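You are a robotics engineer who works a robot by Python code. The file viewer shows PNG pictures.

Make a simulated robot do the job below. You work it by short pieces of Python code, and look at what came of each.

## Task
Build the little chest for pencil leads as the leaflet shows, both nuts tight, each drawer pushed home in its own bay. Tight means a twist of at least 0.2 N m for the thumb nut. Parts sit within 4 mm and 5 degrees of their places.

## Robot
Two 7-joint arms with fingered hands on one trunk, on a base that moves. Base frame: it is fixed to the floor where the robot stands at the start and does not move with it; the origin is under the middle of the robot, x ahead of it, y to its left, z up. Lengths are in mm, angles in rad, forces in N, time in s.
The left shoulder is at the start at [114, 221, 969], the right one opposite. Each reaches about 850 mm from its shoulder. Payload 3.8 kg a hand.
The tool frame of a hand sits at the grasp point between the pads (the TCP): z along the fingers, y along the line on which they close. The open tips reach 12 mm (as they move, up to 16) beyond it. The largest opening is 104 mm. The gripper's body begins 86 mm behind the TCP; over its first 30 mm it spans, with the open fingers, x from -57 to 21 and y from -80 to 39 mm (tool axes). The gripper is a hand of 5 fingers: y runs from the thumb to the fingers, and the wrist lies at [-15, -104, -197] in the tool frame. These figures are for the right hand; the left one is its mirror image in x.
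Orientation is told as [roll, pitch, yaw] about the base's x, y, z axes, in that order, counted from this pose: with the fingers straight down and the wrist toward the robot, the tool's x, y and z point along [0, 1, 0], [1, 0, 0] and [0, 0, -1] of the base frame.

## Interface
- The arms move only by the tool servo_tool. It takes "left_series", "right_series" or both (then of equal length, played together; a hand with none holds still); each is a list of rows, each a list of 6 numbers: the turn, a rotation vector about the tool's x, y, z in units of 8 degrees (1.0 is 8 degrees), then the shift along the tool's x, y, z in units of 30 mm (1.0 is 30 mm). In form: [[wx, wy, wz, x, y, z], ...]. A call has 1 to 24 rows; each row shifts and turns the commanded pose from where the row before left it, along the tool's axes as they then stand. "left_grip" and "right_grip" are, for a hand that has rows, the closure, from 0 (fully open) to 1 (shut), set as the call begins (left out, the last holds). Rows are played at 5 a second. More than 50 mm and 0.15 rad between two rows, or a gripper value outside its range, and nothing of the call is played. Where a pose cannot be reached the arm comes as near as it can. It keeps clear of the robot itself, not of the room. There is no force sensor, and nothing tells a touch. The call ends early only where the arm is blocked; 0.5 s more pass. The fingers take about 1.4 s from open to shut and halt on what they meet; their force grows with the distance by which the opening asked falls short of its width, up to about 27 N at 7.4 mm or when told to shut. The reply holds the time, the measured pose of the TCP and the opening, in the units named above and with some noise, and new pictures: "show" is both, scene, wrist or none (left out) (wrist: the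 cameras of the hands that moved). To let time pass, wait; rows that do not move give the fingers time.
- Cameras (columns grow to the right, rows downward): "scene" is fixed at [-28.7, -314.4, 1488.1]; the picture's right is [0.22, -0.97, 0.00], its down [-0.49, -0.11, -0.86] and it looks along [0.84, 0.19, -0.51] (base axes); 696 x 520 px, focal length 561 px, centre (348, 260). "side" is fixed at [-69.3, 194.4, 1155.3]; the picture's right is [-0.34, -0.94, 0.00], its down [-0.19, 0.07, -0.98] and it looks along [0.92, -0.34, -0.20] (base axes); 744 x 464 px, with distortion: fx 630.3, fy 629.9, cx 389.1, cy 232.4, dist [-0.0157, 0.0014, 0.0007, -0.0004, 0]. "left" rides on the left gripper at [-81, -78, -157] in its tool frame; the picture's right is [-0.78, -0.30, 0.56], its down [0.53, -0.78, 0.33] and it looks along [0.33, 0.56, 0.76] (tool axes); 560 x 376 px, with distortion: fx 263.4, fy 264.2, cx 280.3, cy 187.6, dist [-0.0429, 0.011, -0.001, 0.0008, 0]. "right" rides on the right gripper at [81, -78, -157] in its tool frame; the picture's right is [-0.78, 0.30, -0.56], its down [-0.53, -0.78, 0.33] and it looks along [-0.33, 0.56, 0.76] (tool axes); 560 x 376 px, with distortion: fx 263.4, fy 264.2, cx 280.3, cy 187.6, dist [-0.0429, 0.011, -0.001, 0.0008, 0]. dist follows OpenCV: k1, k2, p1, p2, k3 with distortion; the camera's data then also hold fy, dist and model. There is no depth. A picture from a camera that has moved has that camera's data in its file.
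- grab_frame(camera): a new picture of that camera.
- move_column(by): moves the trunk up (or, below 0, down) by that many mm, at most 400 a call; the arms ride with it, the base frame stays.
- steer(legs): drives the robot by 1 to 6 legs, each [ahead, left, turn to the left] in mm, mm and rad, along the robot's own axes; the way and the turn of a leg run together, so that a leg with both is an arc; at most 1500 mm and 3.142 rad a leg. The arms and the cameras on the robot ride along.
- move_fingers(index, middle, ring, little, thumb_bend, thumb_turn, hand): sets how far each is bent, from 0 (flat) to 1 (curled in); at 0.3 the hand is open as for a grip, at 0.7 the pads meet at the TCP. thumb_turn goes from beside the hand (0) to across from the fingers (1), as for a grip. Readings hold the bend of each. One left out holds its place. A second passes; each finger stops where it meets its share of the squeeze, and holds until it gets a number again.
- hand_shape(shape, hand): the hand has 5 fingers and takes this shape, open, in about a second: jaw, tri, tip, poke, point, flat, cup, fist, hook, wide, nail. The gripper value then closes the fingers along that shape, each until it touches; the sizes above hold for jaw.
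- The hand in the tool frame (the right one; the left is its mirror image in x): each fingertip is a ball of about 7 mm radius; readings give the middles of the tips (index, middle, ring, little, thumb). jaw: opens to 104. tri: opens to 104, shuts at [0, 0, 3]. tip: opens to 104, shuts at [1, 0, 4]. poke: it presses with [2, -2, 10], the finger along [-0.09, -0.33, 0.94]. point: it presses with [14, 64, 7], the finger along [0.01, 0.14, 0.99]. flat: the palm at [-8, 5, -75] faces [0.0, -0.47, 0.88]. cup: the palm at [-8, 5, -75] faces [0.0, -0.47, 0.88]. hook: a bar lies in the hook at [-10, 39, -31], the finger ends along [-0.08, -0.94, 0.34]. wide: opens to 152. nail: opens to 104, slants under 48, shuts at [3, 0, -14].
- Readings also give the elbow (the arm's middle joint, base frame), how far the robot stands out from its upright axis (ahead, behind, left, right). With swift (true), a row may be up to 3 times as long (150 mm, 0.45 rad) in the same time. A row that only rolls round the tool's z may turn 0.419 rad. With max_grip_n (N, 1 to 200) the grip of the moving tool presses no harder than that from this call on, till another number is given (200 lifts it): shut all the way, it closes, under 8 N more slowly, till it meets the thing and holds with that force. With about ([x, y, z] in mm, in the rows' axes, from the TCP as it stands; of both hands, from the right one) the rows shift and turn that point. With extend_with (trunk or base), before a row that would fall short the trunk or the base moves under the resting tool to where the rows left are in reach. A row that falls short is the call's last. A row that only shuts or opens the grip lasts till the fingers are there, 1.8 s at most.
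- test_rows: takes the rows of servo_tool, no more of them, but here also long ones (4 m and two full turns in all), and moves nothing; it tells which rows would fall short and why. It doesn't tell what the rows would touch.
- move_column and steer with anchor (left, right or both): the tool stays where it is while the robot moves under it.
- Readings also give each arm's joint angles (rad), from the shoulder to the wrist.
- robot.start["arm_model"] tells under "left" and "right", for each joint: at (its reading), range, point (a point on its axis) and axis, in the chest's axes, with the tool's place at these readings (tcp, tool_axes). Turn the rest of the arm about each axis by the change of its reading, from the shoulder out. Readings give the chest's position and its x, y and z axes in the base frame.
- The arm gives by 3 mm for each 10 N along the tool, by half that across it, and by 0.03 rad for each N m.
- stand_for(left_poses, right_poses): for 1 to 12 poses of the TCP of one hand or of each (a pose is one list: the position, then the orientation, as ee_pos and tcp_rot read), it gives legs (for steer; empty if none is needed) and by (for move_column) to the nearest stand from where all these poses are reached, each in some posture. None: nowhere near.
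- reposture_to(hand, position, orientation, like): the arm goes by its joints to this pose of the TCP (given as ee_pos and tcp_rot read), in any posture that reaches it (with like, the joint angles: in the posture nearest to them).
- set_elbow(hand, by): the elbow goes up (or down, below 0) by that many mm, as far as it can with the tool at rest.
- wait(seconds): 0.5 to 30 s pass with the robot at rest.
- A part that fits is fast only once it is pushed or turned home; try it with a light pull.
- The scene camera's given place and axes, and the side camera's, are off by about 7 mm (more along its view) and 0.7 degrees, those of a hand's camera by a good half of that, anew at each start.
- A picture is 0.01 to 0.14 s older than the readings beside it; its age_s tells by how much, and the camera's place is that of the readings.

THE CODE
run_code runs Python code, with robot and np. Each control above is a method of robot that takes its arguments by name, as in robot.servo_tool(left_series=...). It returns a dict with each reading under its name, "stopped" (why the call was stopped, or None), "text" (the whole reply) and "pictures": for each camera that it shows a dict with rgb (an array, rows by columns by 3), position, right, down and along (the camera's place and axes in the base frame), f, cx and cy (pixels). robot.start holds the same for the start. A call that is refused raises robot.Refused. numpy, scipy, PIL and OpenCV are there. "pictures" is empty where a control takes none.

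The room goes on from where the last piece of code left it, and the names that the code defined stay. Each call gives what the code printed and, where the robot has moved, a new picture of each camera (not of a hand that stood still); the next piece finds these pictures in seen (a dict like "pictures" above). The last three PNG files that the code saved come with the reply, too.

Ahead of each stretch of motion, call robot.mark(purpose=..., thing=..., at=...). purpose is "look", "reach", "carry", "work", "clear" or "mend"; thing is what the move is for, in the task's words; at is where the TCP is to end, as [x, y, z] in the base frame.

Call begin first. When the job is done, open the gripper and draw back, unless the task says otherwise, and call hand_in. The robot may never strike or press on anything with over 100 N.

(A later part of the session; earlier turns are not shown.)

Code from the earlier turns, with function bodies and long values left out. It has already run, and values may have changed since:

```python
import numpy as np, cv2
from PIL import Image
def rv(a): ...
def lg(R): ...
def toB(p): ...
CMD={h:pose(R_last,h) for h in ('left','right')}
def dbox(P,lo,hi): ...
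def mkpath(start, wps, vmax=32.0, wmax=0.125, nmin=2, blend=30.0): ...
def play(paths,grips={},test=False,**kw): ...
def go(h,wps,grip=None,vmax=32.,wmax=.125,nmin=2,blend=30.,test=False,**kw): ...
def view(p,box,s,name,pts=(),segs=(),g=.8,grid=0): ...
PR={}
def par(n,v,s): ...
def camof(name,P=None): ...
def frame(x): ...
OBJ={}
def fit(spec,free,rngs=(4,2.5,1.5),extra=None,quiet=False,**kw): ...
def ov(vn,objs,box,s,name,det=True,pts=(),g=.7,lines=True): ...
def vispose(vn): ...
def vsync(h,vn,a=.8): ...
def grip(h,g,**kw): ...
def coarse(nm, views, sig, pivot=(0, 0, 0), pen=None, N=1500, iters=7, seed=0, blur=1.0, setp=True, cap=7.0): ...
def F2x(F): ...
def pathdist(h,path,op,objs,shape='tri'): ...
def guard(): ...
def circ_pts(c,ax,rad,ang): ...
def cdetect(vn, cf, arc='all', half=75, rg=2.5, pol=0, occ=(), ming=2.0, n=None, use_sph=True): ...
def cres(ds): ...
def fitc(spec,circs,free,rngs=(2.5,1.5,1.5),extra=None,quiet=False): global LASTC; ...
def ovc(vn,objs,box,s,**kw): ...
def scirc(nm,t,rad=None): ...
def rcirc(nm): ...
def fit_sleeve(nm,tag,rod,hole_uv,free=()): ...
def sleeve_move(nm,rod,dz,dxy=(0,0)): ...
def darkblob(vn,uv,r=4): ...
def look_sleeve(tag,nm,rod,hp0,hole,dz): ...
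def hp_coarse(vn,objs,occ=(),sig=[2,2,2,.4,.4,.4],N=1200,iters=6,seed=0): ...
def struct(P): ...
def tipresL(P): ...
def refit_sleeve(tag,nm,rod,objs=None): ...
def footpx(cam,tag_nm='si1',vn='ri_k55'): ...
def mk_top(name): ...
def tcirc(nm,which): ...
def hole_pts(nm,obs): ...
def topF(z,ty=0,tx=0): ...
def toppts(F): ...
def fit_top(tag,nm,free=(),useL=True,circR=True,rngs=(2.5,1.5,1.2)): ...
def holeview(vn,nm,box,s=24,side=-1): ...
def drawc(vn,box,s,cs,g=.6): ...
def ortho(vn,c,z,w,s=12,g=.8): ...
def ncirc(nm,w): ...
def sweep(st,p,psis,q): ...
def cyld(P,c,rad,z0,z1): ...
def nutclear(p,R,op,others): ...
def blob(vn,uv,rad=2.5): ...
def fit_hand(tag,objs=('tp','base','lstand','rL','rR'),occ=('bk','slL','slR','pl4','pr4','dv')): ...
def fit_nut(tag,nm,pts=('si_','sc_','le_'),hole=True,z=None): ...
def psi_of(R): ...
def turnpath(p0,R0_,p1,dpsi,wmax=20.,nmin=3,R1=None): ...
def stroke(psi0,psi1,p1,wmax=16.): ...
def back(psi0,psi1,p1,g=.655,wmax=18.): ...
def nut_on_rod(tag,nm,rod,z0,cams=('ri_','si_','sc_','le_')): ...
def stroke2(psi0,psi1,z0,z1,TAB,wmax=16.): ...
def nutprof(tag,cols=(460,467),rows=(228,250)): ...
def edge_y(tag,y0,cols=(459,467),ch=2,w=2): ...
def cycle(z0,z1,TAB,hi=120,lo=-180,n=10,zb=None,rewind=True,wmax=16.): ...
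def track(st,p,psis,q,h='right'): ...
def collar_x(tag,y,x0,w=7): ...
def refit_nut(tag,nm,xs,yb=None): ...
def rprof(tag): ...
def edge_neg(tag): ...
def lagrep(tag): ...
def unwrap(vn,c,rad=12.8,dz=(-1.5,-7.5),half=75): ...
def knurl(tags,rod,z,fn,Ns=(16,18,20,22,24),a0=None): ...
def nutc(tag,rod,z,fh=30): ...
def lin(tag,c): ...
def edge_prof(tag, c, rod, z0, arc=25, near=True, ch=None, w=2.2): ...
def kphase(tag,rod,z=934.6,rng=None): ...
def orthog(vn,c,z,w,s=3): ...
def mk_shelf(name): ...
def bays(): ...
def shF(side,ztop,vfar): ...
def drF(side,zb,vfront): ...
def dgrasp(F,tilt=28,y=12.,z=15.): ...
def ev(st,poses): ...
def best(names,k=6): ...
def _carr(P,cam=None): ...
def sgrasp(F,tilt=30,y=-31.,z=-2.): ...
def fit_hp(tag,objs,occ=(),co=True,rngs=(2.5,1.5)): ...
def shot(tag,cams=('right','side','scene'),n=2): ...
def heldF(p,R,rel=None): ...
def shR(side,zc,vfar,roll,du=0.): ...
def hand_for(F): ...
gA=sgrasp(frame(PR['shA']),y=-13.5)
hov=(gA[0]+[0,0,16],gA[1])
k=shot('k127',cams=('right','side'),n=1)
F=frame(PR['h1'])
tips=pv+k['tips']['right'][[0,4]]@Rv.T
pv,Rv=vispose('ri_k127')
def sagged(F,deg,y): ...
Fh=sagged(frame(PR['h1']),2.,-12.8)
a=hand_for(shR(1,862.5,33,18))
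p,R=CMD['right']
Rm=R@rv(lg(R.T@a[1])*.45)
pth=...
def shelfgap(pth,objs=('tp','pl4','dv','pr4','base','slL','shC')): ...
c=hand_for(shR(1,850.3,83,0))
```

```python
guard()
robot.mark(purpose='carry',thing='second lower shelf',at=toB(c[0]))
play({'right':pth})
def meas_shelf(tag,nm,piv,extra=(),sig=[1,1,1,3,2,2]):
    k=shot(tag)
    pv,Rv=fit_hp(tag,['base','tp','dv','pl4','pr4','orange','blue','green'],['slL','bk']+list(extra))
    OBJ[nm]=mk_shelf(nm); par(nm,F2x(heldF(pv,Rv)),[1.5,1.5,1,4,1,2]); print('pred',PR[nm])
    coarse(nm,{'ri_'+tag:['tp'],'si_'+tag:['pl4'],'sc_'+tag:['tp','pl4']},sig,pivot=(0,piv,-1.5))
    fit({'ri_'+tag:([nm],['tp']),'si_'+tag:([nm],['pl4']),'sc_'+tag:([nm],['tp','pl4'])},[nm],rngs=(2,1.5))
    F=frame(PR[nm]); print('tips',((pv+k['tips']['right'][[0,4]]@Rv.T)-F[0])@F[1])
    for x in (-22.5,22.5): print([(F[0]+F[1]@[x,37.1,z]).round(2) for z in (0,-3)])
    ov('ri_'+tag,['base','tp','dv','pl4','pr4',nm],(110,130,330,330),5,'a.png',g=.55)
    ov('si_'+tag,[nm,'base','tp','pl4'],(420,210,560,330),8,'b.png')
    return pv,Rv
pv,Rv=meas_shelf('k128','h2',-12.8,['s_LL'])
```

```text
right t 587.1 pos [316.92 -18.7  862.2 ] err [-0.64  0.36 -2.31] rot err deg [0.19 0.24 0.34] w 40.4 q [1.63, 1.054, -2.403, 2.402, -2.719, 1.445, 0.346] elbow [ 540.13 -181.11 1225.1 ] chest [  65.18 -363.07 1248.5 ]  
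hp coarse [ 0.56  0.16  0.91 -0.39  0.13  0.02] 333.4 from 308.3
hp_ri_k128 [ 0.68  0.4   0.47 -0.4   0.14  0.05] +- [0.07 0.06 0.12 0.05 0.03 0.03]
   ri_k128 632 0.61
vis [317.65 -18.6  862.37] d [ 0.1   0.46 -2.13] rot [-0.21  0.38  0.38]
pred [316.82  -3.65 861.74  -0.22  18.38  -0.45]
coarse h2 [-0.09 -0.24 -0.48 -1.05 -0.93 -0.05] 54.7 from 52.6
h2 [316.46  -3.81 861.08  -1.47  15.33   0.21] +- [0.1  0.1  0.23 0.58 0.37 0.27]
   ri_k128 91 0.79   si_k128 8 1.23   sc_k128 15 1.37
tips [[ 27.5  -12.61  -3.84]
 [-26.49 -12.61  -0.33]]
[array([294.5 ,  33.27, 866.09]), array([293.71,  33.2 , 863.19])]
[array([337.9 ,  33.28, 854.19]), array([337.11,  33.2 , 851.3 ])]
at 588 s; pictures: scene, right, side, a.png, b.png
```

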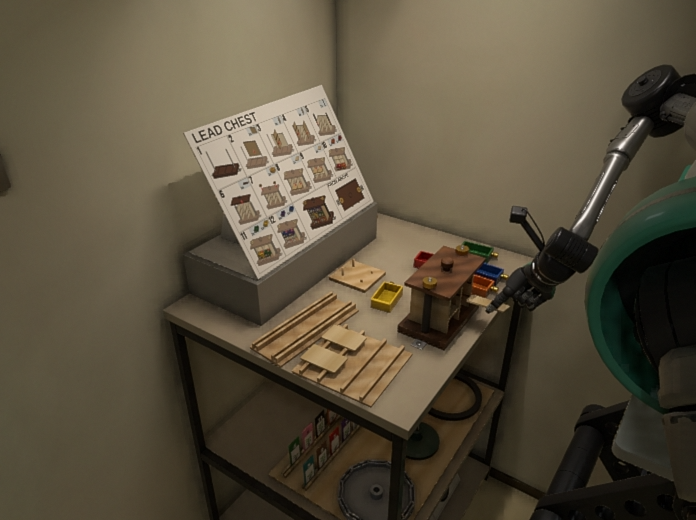

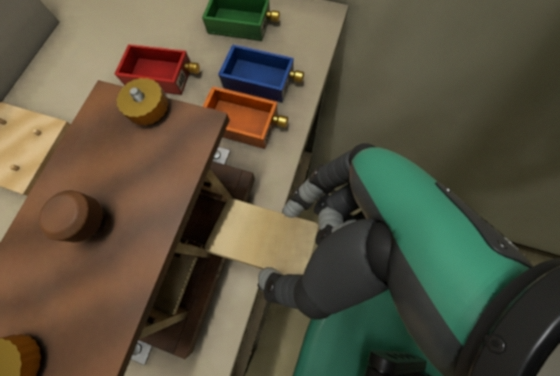

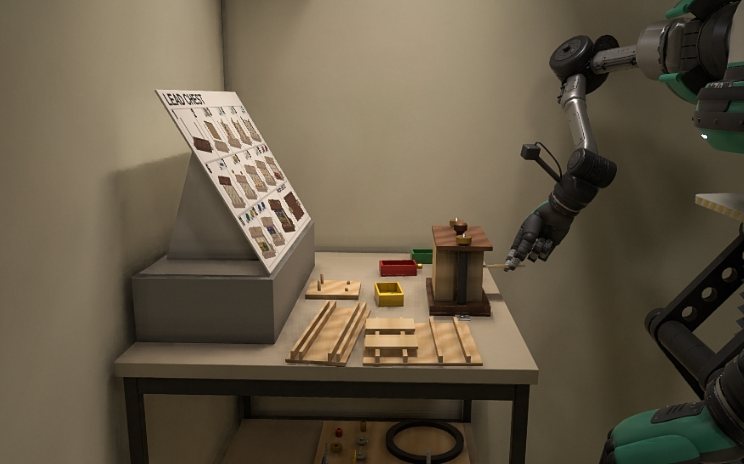

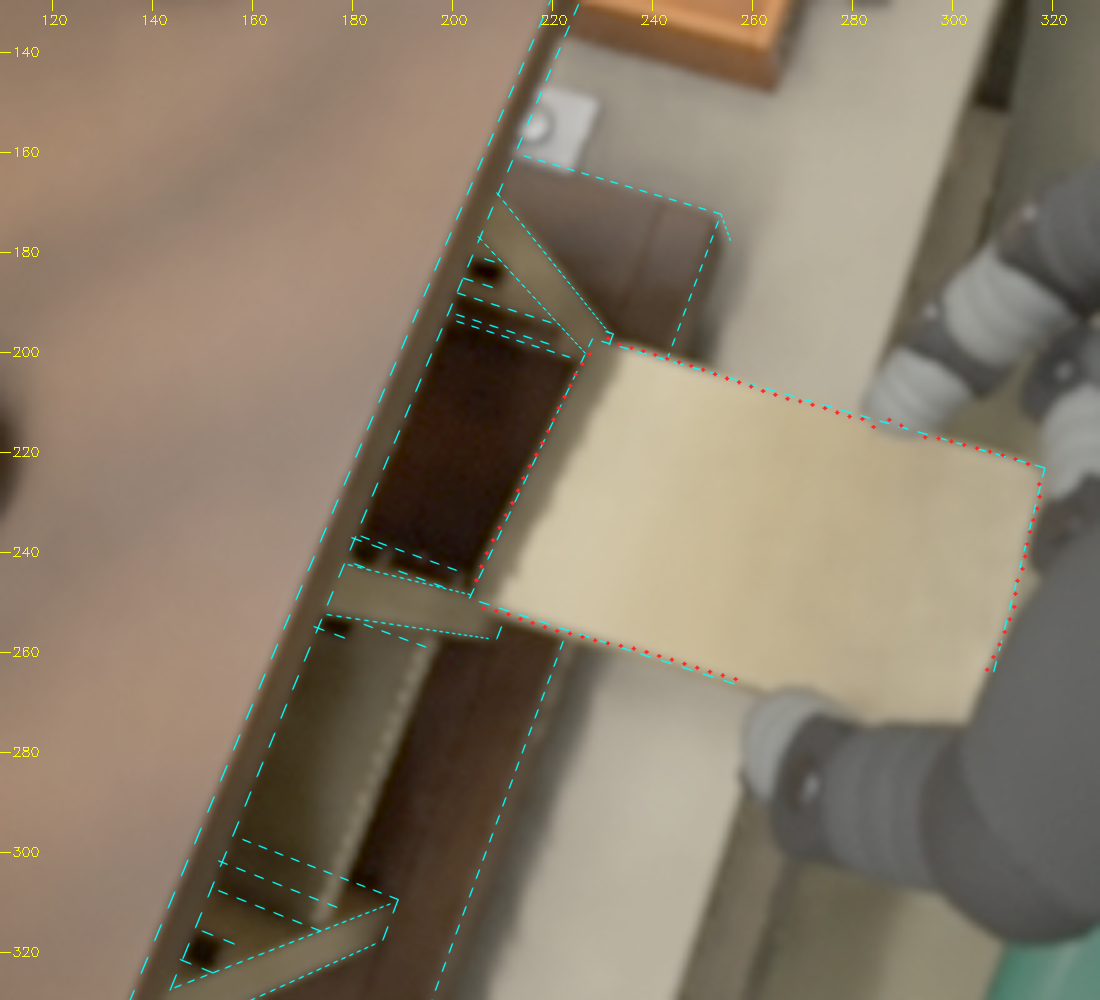

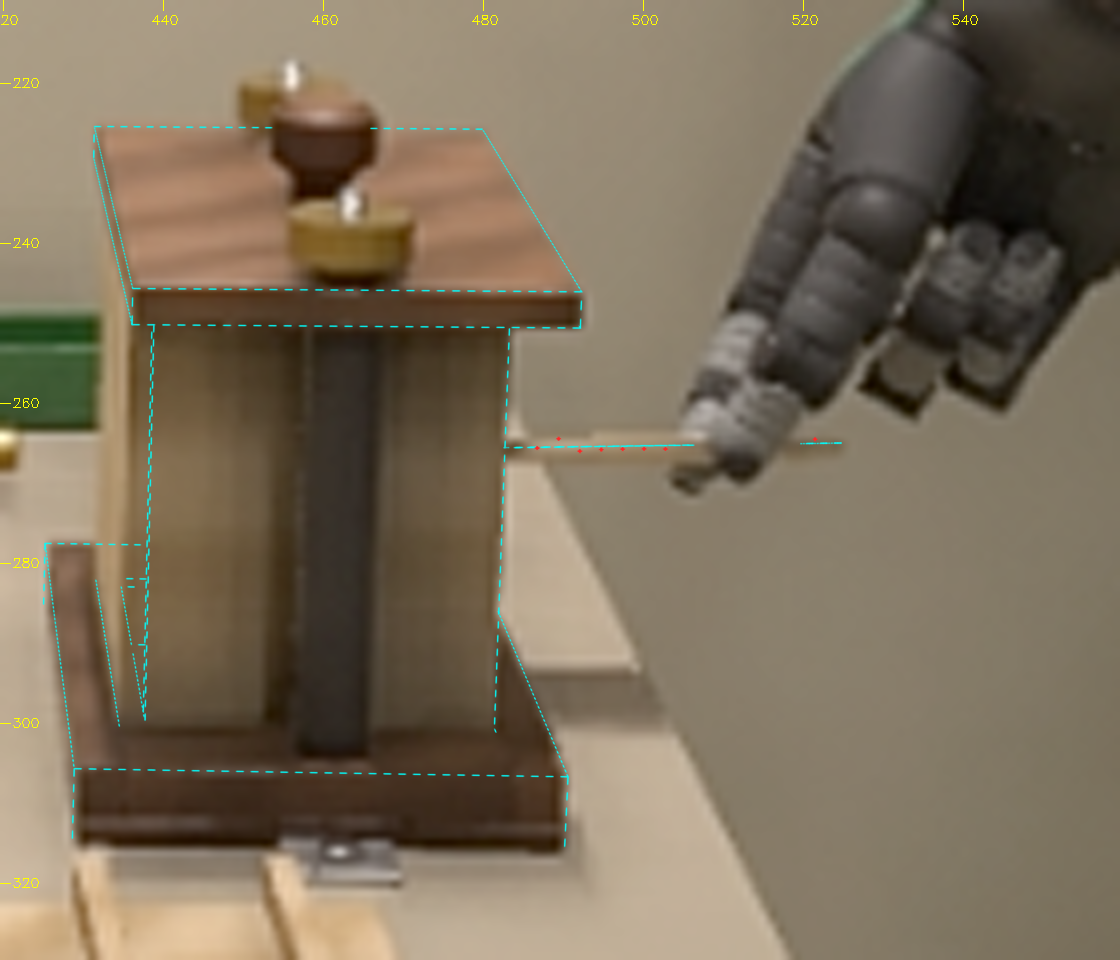

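```python
guard()
def mk_shelf2(name):
    def f(P,cam=None):
        w,l,t=P['sh_d']; w/=2; l/=2; lo,hi=(-w,-l,-t),(w,l,0)
        return frame(P[name]),np.array([((w,-l,0),(w,l,0)),((-w,l,0),(w,l,0)),((-w,-l,0),(w,-l,0)),((-w+.4,-l,-t),(-w+.4,l,-t))],float),[((-w+.4,-l,-t),hi)]
    return f
obs=['base','tp','dv','pl4','pr4','orange','blue']
fit({'ri_k118':(obs,['h3','slL','bk']),'ri_k119':(obs,['h4','slL','bk']),'ri_k128':(obs,['h2','slL','bk','s_LL']),'si_k119':(['pl4','tp','base'],['slL','bk','h4'])},['hp_ri_k118','hp_ri_k119','hp_ri_k128','dv','pl4','pr4','sd_d'],rngs=(1.5,1.5))
bays()
pv,Rv=vispose('ri_k128')
OBJ['h2']=mk_shelf2('h2'); par('h2',F2x(sagged(heldF(pv,Rv),.7,-12.8)),[1.5,1.5,.4,1,.4,2]); print(PR['h2'])
fit({'ri_k128':(['h2'],['tp'])},['h2'],rngs=(2,1.5))
F=frame(PR['h2'])
for x in (-22.5,22.5): print([(F[0]+F[1]@[x,37.1,z]).round(2) for z in (0,-3)])
a_=ov('ri_k128',['base','tp','dv','pl4','pr4','h2'],(170,160,290,280),8,'a.png',g=.55)
ov('si_k128',['h2','base','tp','pl4'],(470,240,540,290),14,'b.png',det=False);
```

```text
hp_ri_k118 [-0.3   0.29  2.05 -0.19  0.03 -0.16] +- [0.1  0.14 0.17 0.05 0.04 0.05]
hp_ri_k119 [ 0.83  0.53  1.55 -0.36  0.17 -0.03] +- [0.1  0.12 0.17 0.06 0.04 0.05]
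hp_ri_k128 [ 0.47  0.39  0.46 -0.35  0.03 -0.08] +- [0.1  0.08 0.13 0.06 0.05 0.04]
dv [291.84  79.46 808.33   0.03  -0.11 -91.11] +- [0.25 0.33 0.29 0.17 0.26 0.37]
pl4 [239.54  79.76 808.39  -0.01   0.28  89.53] +- [0.35 0.28 0.37 0.18 0.24 0.51]
pr4 [343.49  78.17 808.44   0.21  -0.18 -90.78] +- [0.29 0.35 0.3  0.24 0.25 0.43]
sd_d [ 74.54   6.57 105.28] +- [0.2  0.08 0.1 ]
   ri_k118 534 0.59   ri_k119 592 0.55   ri_k128 576 0.54   si_k119 116 0.75
822 front u [242.5 287.8 294.4 339.6] back u [243.1 289.3 295.8 340.7] front v [42.6 42.2 42.2 40.9]
848 front u [242.5 287.8 294.4 339.6] back u [243.1 289.3 295.8 340.6] front v [42.7 42.3 42.3 41. ]
880 front u [242.5 287.8 294.4 339.4] back u [243.1 289.2 295.8 340.5] front v [42.8 42.3 42.3 41.1]
910 front u [242.5 287.8 294.4 339.3] back u [243.1 289.2 295.8 340.4] front v [43.  42.4 42.4 41.2]
[316.6   -3.63 861.59  -0.84  18.27  -0.45]
h2 [316.65  -4.02 861.79  -0.7   18.15   0.48] +- [0.1  0.11 0.3  0.69 0.35 0.27]
   ri_k128 89 0.71
[array([294.89,  32.94, 868.35]), array([293.95,  32.89, 865.5 ])]
[array([337.65,  33.21, 854.34]), array([336.71,  33.17, 851.49])]
at 588 s; pictures: a.png, b.png
```

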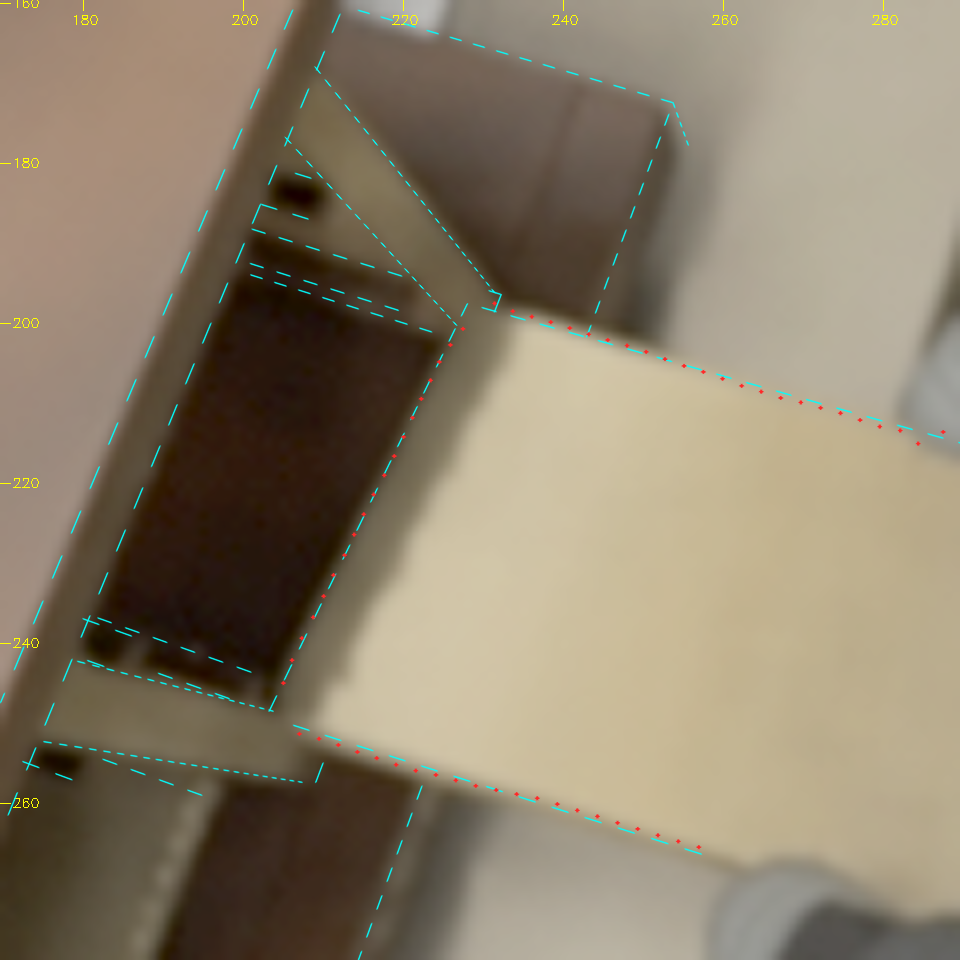

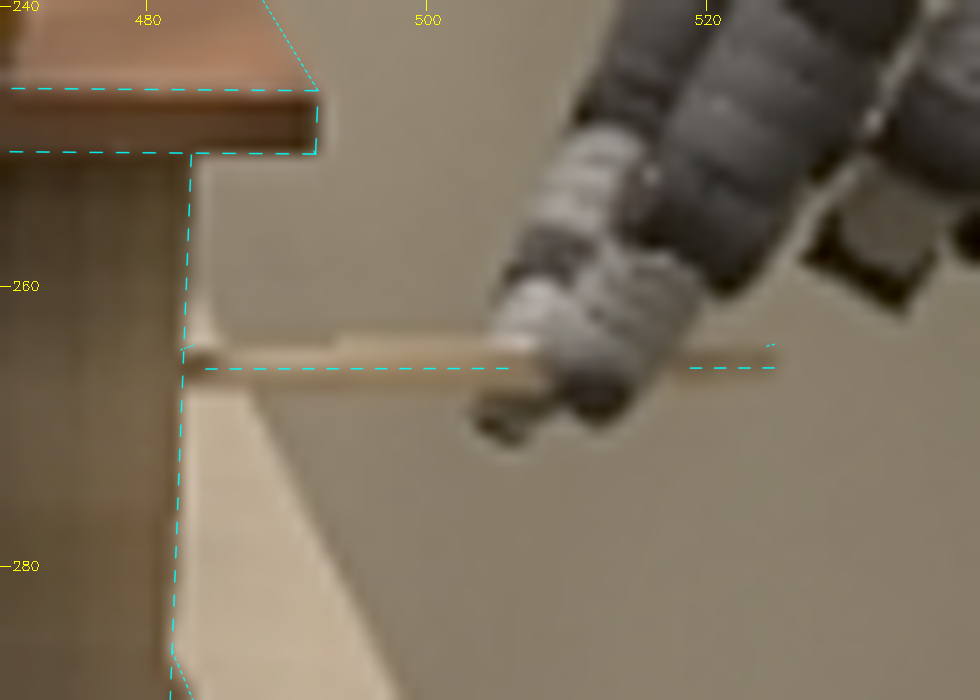

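```python
guard()
x=PR['h2'].copy(); x[5]=0.15; x[3]=-1.0; Fh=frame(x); REL=(Rv.T@(Fh[0]-pv),Rv.T@Fh[1])
vsync('right','ri_k128',1.)
b0=hand_for(shR(1,862.3,37,18,du=.1)); b=hand_for(shR(1,862.3,52,18,du=.1)); print(b[0]-CMD['right'][0],np.degrees(lg(b[1]@CMD['right'][1].T)))
play({'right':[b0]+mkpath(b0,[b],vmax=6)})
k=shot('k129',n=1)
pv,Rv=fit_hp('k129',['base','tp','dv','pl4','pr4','orange','blue','green'],['slL','bk','h2','s_LL'])
OBJ['h3b']=mk_shelf2('h3b'); par('h3b',F2x(heldF(pv,Rv)),[1,1,.4,1,.4,1]); print(PR['h3b'])
fit({'ri_k129':(['h3b'],['tp','dv','pr4'])},['h3b'],rngs=(2,1.5))
ov('ri_k129',['base','tp','dv','pl4','pr4','h3b'],(150,140,330,320),5,'a.png',g=.55);
```

```text
[ 0.26 18.9   1.68] [ 0.98 -0.15 -1.11]
right t 589.3 pos [317.95   0.8  864.1 ] err [0.25 0.51 0.06] rot err deg [0.46 0.22 0.26] w 40.4 q [1.569, 1.054, -2.306, 2.354, -2.705, 1.449, 0.316] elbow [ 540.1  -180.16 1217.5 ] chest [  66.35 -363.06 1249.2 ]  
hp coarse [-0.91  0.17  1.01 -0.21  0.03 -0.12] 319.4 from 300.6
hp_ri_k129 [-0.4   0.4   0.57 -0.34  0.2  -0.01] +- [0.07 0.06 0.11 0.05 0.03 0.03]
   ri_k129 596 0.65
vis [317.66   1.08 864.67] d [-0.05  0.78  0.62] rot [0.12 0.42 0.24]
[317.08  15.68 864.38   0.12  18.42  -0.54]
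h3b [316.83  15.8  864.7   -0.24  18.04  -0.38] +- [0.08 0.11 0.37 0.84 0.36 0.34]
   ri_k129 50 0.73
at 590 s; pictures: scene, right, side, a.png
```

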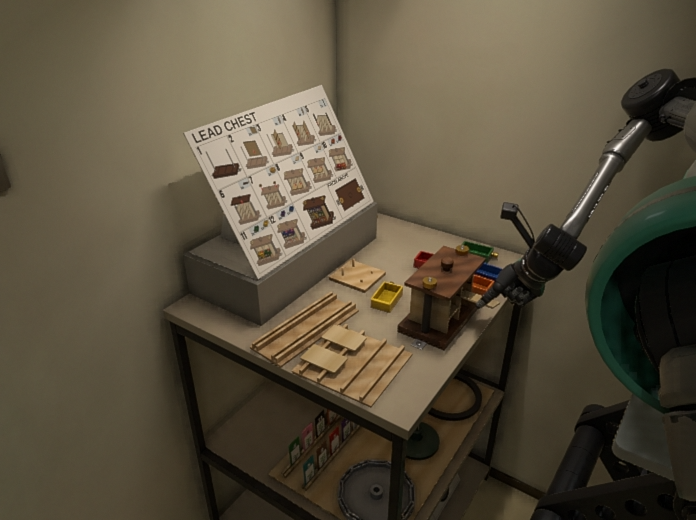

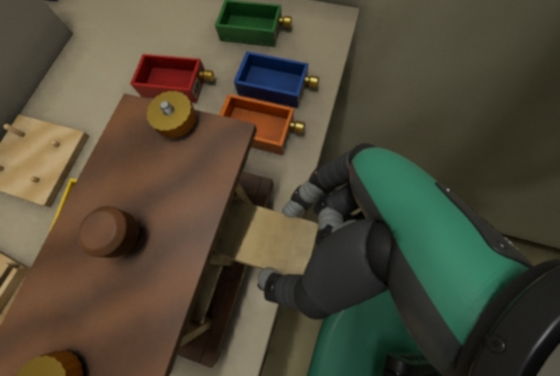

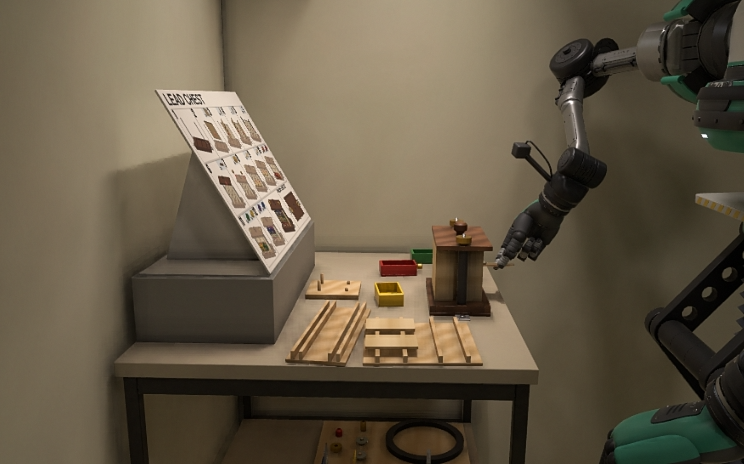

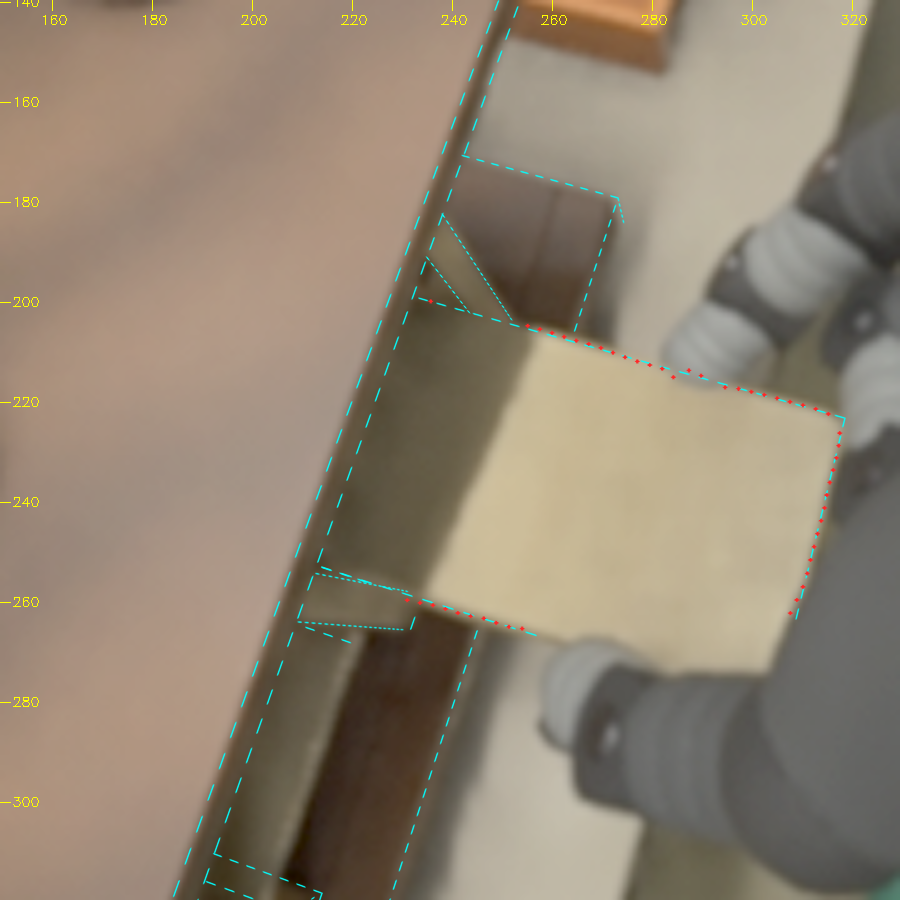

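```python
guard()
ims=[]
for vn,box,u0,sg in (('ri_k118',(130,205,175,250),242.5,1),('ri_k119',(180,160,225,205),294.4,1),('ri_k128',(172,220,217,265),294.4,1),('ri_k128',(195,165,240,210),339.6,-1)):
    cam=camof(vn); segs=[]
    vf=42.7 if u0<250 else (42.3 if u0<300 else 41.0)
    for z in (848.2,880.1):
        for d,col in ((0,(0,255,255)),(3,(255,60,60))):
            c=[np.array([u0+sg*x,vf+d,z-zz]) for x,zz in ((0,0),(3,0),(3,3),(0,3))]
            segs+=[(c[i],c[(i+1)%4],col) for i in range(4)]
    ims.append(view(cam,box,12,None,segs=segs,g=.45))
Image.fromarray(np.vstack([np.hstack(ims[:2]),np.hstack(ims[2:])])).save('a.png')
```

```text
at 590 s; pictures: a.png
```

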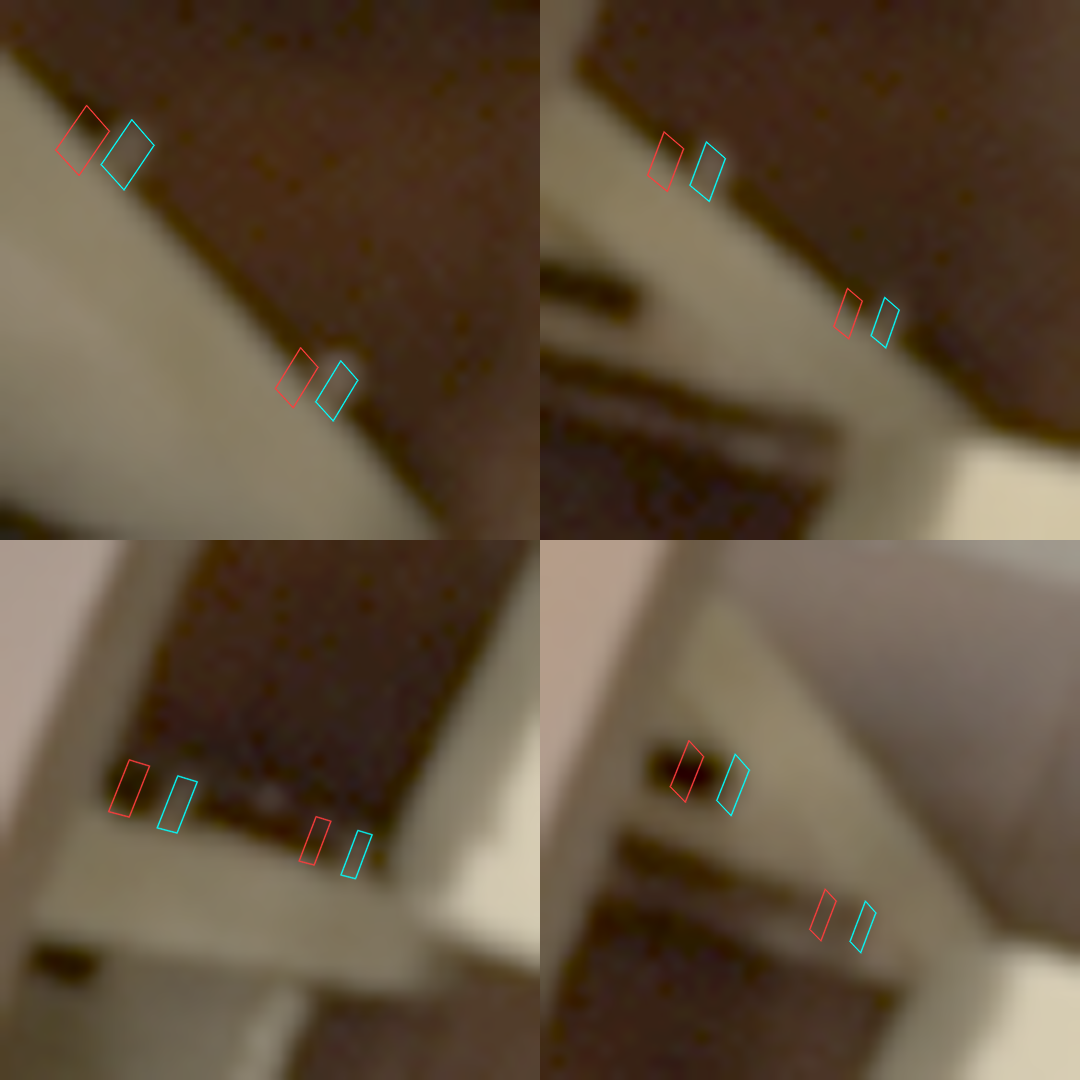

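```python
guard()
vsync('right','ri_k129',.8)
w=[hand_for(shR(1,859,70,13)),hand_for(shR(1,853,81,2)),hand_for(shR(1,850.2,83.8,0))]
for x in w: print(x[0])
go('right',w,vmax=8,wmax=.06,blend=6)
k=shot('k130',cams=('right','side'))
pv,Rv=fit_hp('k130',['base','tp','dv','pl4','pr4','orange','blue','green'],['slL','bk','h3b'])
OBJ['h6']=mk_shelf('h6'); par('h6',F2x(heldF(pv,Rv)),[1,1,1,2,.5,1])
print(F2x(heldF(pv,Rv)),k['tips']['right'][[0,4]],pv+k['tips']['right'][[0,4]]@Rv.T)
fit({'ri_k130':(['h6'],['tp','dv','pr4']),'si_k130':(['h6'],['pl4'])},['h6'],rngs=(2,1.5))
ov('ri_k130',['base','tp','dv','pl4','pr4','h6'],(190,140,380,330),5,'a.png',g=.55)
ov('si_k130',['h6','base','tp','pl4'],(460,240,540,300),12,'b.png');
```

```text
[317.7   18.29 860.84]
[317.48  29.3  855.  ]
[317.45  32.1  852.22]
right t 591.9 pos [317.07  31.43 851.  ] err [-0.38 -0.67 -1.22] rot err deg [ 0.22 -0.39 -0.46] w 40.4 q [1.487, 0.733, -2.253, 2.131, -2.587, 1.738, 0.309] elbow [ 477.13 -112.53 1196.9 ] chest [  66.22 -363.   1249.2 ]  
hp coarse [-0.45  0.59  2.39 -0.12  0.06 -0.01] 246.8 from 177.6
hp_ri_k130 [-0.55  0.6   2.43 -0.35  0.13 -0.06] +- [0.23 0.09 0.16 0.07 0.05 0.05]
   ri_k130 191 0.59
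vis [316.47  32.01 853.38] d [-0.98 -0.08  1.15] rot [-0.12 -0.15 -0.52]
[316.22  46.62 852.82  -0.12  -0.15  -1.32] [[ -0.2  26.9   4.4]
 [ -1.2 -28.2   3.7]] [[343.45  33.5  849.78]
 [288.34  33.78 849.4 ]]
h6 [316.38  46.81 852.9   -1.12  -0.17  -2.38] +- [0.6  0.13 0.89 1.6  0.5  0.54]
   ri_k130 27 0.8   si_k130 0
at 593 s; pictures: scene, right, side, a.png, b.png
```

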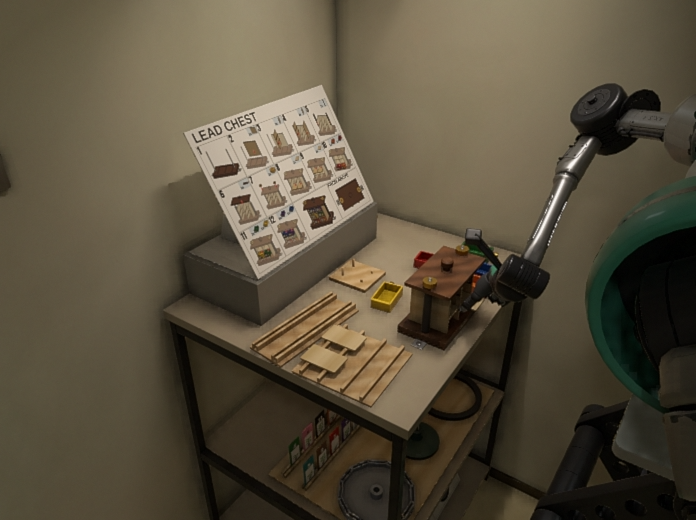

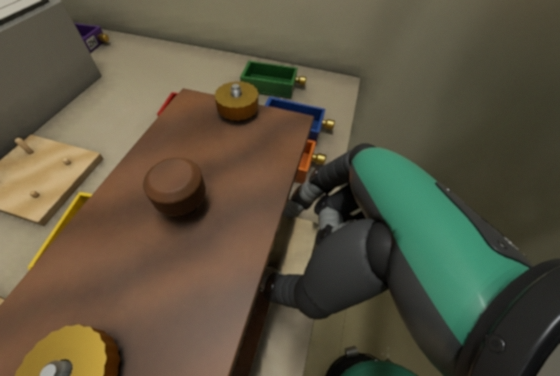

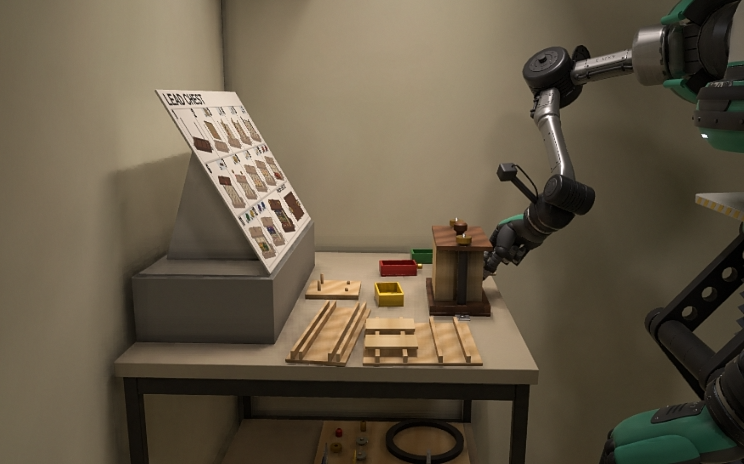

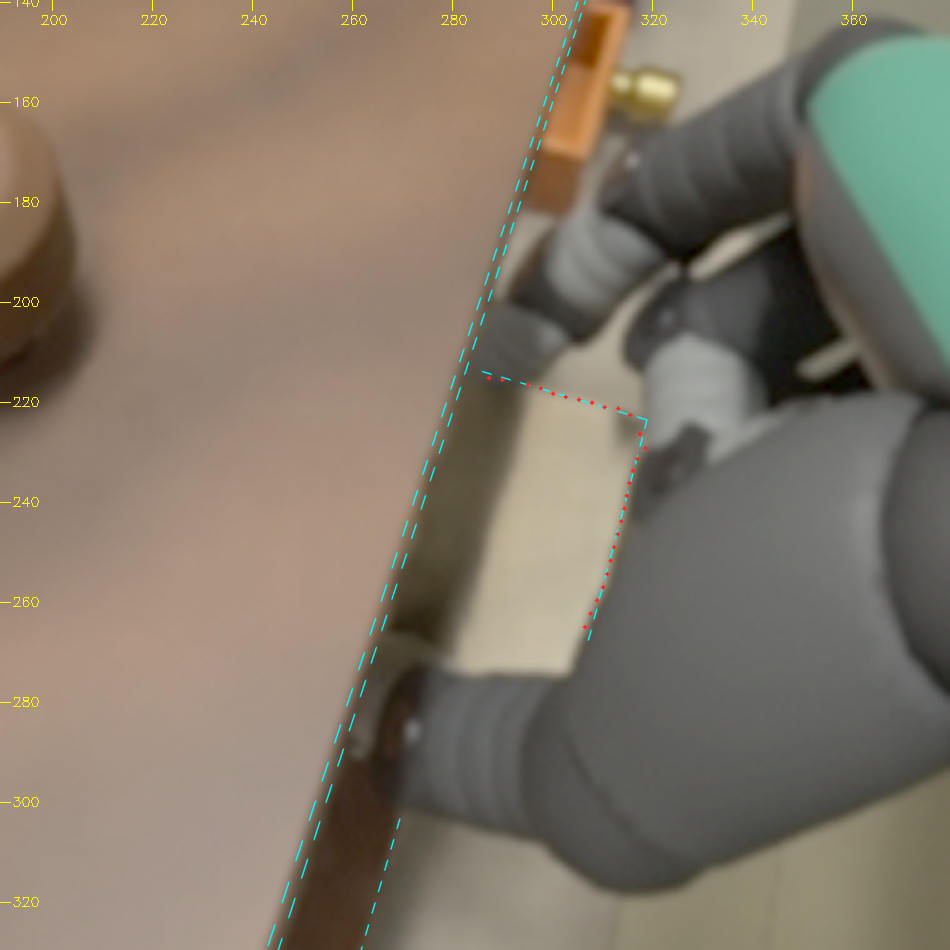

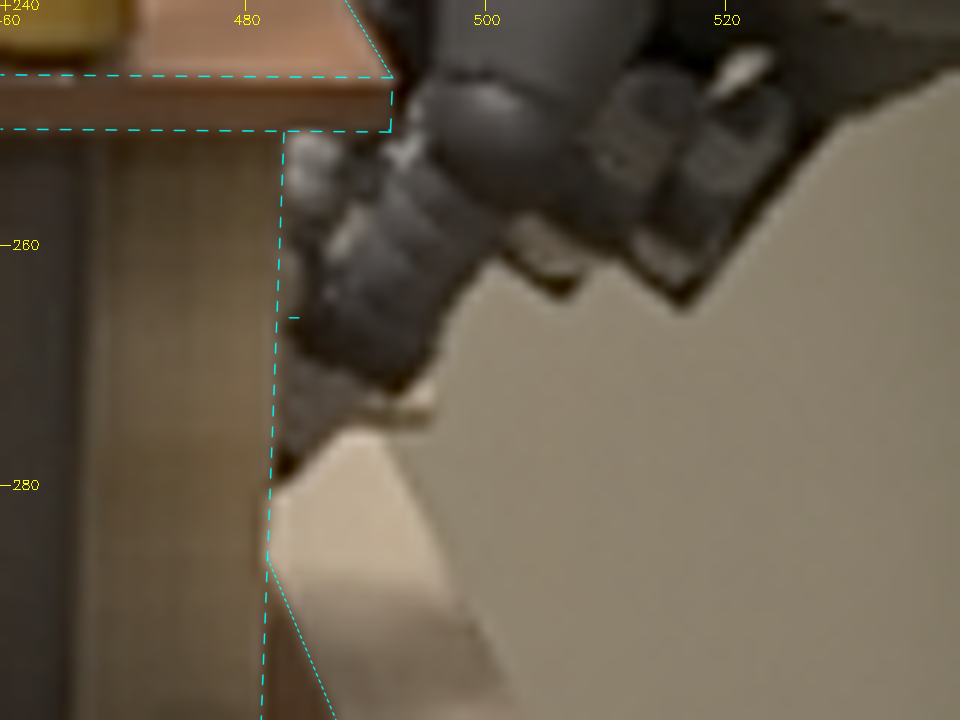

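```python
guard()
vsync('right','ri_k130',.7)
p,R=CMD['right']
robot.mark(purpose='work',thing='second lower shelf (push it home)',at=toB([317,34,p[2]]))
play({'right':[(p+[0,0,-.8],R)]*2},{'right':.5})
go('right',[(np.array([317.0,-1.5,852.0]),R)],vmax=12)
k=shot('k131',cams=('right','side'),n=1)
pv,Rv=fit_hp('k131',['base','tp','dv','pl4','pr4','orange','blue','green'],['slL','bk','h6','s_LL'])
par('h6',[317,46.7,851.2,0,0,-.8],[.5,2,.3,.3,.3,.5])
fit({'ri_k131':(['h6'],['tp','dv','pr4'])},['h6'],rngs=(2,1.5))
print(pv+k['tips']['right'][[0,4]]@Rv.T)
ov('ri_k131',['base','tp','dv','pl4','pr4','h6'],(170,140,360,330),5,'a.png',g=.55)
ov('si_k131',['h6','base','tp','pl4'],(460,240,540,300),12,'b.png');
```

```text
right t 594.5 pos [318.91  31.37 850.8 ] err [ 2.14 -0.67 -1.43] rot err deg [ 0.31 -0.18 -0.1 ] w 51.2 q [1.485, 0.735, -2.257, 2.131, -2.59, 1.737, 0.311] elbow [ 480.03 -114.01 1194.1 ] chest [  66.25 -363.09 1249.2 ]  
right t 596.1 pos [317.46  -1.31 851.6 ] err [ 0.46  0.19 -0.4 ] rot err deg [ 0.31 -0.18 -0.1 ] w 51.2 q [1.461, 0.754, -2.286, 2.217, -2.625, 1.794, 0.374] elbow [ 481.82 -118.25 1188.1 ] chest [  66.25 -363.09 1249.2 ]  
hp coarse [-0.2  -0.11  0.9  -0.37  0.19  0.03] 302.5 from 284.1
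hp_ri_k131 [-0.12  0.11  0.71 -0.35  0.23  0.11] +- [0.06 0.07 0.12 0.05 0.04 0.04]
   ri_k131 466 0.52
vis [317.43  -1.16 852.06] d [0.43 0.34 0.06] rot [-0.04  0.05  0.01]
h6 [316.75  46.85 851.5   -0.17  -0.46   0.07] +- [0.19 0.11 0.28 0.29 0.27 0.3 ]
   ri_k131 47 0.88
[[350.6    0.32 849.1 ]
 [283.9    1.42 849.31]]
at 597 s; pictures: scene, right, side, a.png, b.png
```

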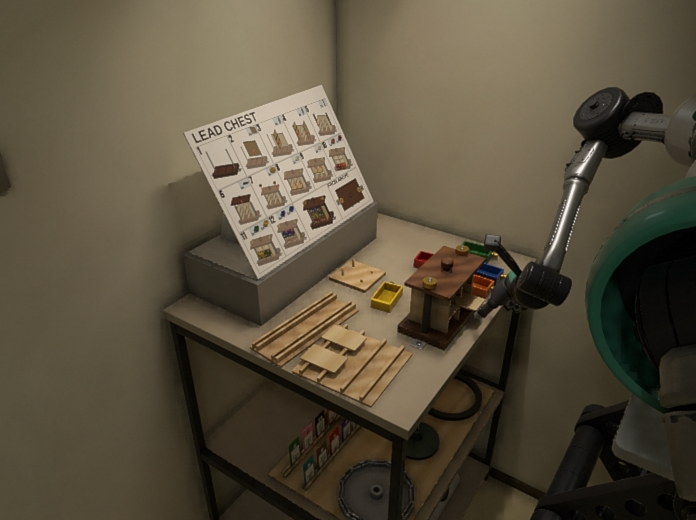

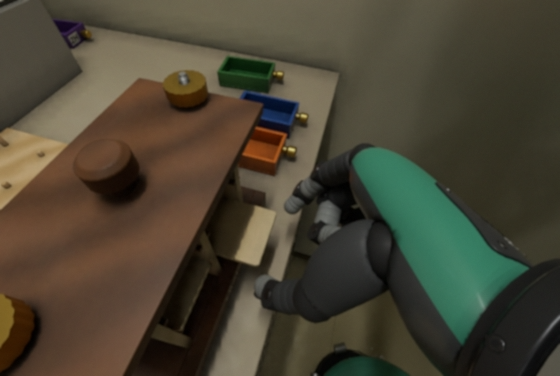

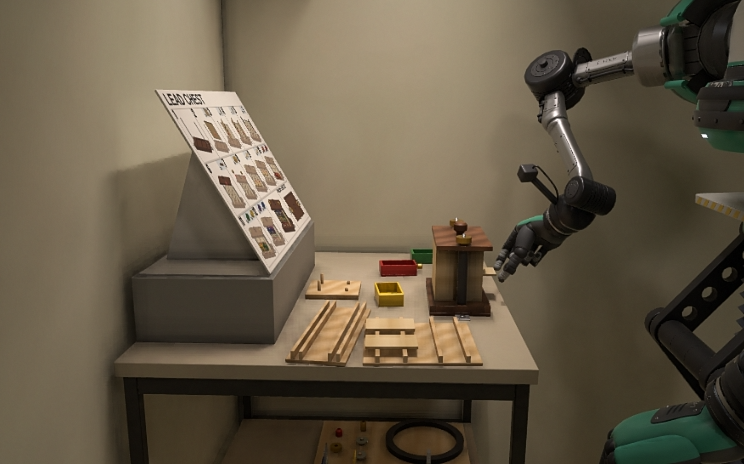

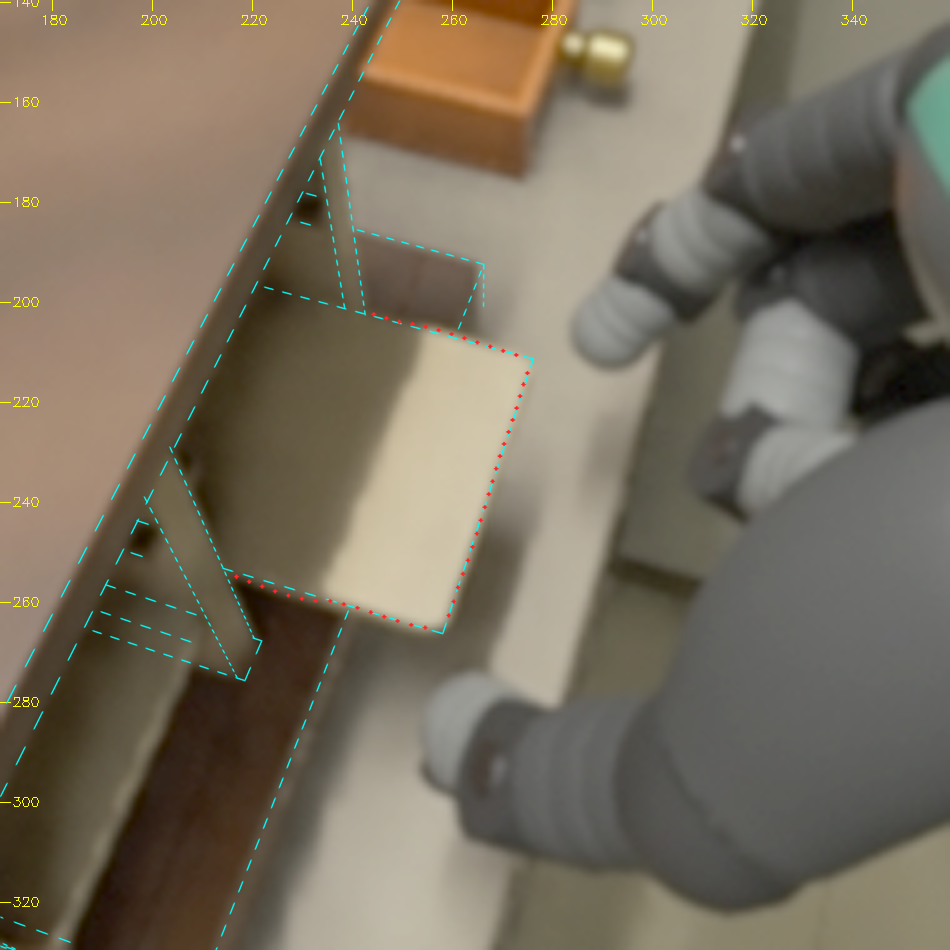

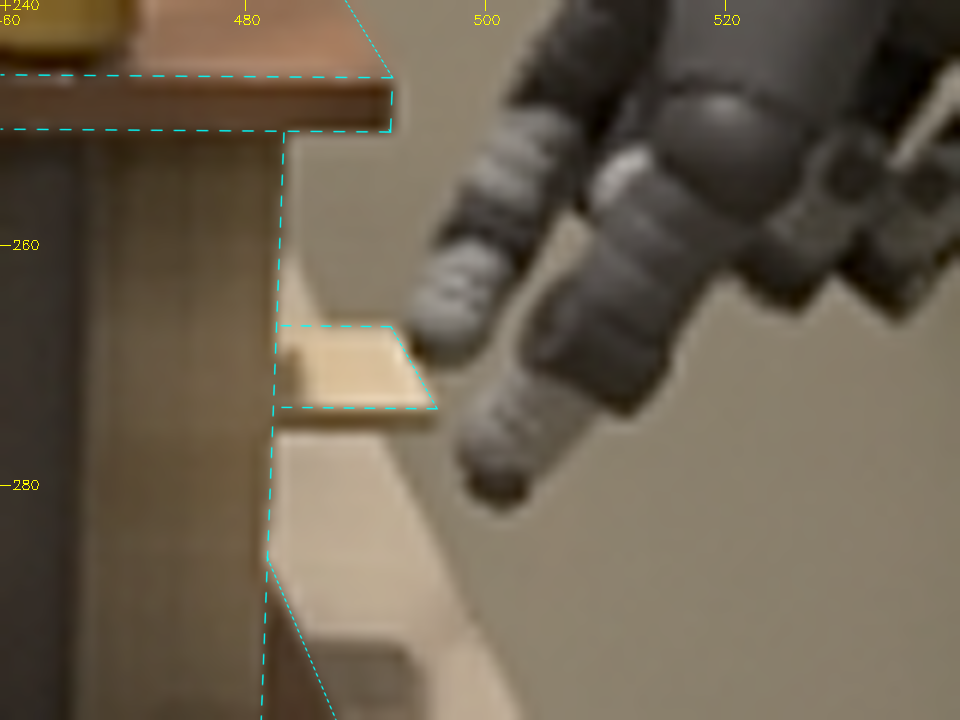

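```python
guard()
vsync('right','ri_k131',.8)
p,R=CMD['right']
pth=[(p+[0,0,.3],R),(p+[0,0,.8],R)]+mkpath((p+[0,0,.8],R),[(np.array([318.0,34.3,p[2]+1.2]),R)],vmax=6)
play({'right':pth},{'right':.84})
k=shot('k132',cams=('right','side'),n=2)
pv,Rv=fit_hp('k132',['base','tp','dv','pl4','pr4','orange','blue','green'],['slL','bk'])
print(pv+k['tips']['right'][[0,4]]@Rv.T,k['tips']['right'][[0,4]])
OBJ['s_LR']=mk_shelf('s_LR'); par('s_LR',[317.5,78.6,851.2,0,0,-.8],[.4,1.5,.7,.2,.2,.4])
ov('ri_k132',['base','tp','dv','pl4','pr4','s_LR'],(190,140,380,330),5,'a.png',g=.55,det=False)
ov('si_k132',['s_LR','base','tp','pl4'],(460,240,540,300),12,'b.png');
```

```text
right t 599.7 pos [318.41  33.   852.7 ] err [ 0.41 -1.3  -0.55] rot err deg [ 0.34 -0.22 -0.11] w 15.9 q [1.485, 0.74, -2.248, 2.131, -2.588, 1.735, 0.3] elbow [ 478.17 -110.76 1197.5 ] chest [  66.26 -363.41 1249.2 ]  
hp coarse [-0.46  0.05  1.15 -0.12  0.11 -0.04] 257.9 from 236.8
hp_ri_k132 [-0.75 -0.    1.26 -0.41  0.14 -0.08] +- [0.22 0.09 0.16 0.07 0.05 0.05]
   ri_k132 196 0.6
vis [317.29  33.12 853.86] d [-0.71 -1.18  0.61] rot [-0.07 -0.08 -0.18]
[[332.38  35.3  850.89]
 [301.26  34.78 850.  ]] [[  0.5  15.    4. ]
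 [ -1.  -16.1   3.8]]
at 601 s; pictures: scene, right, side, a.png, b.png
```

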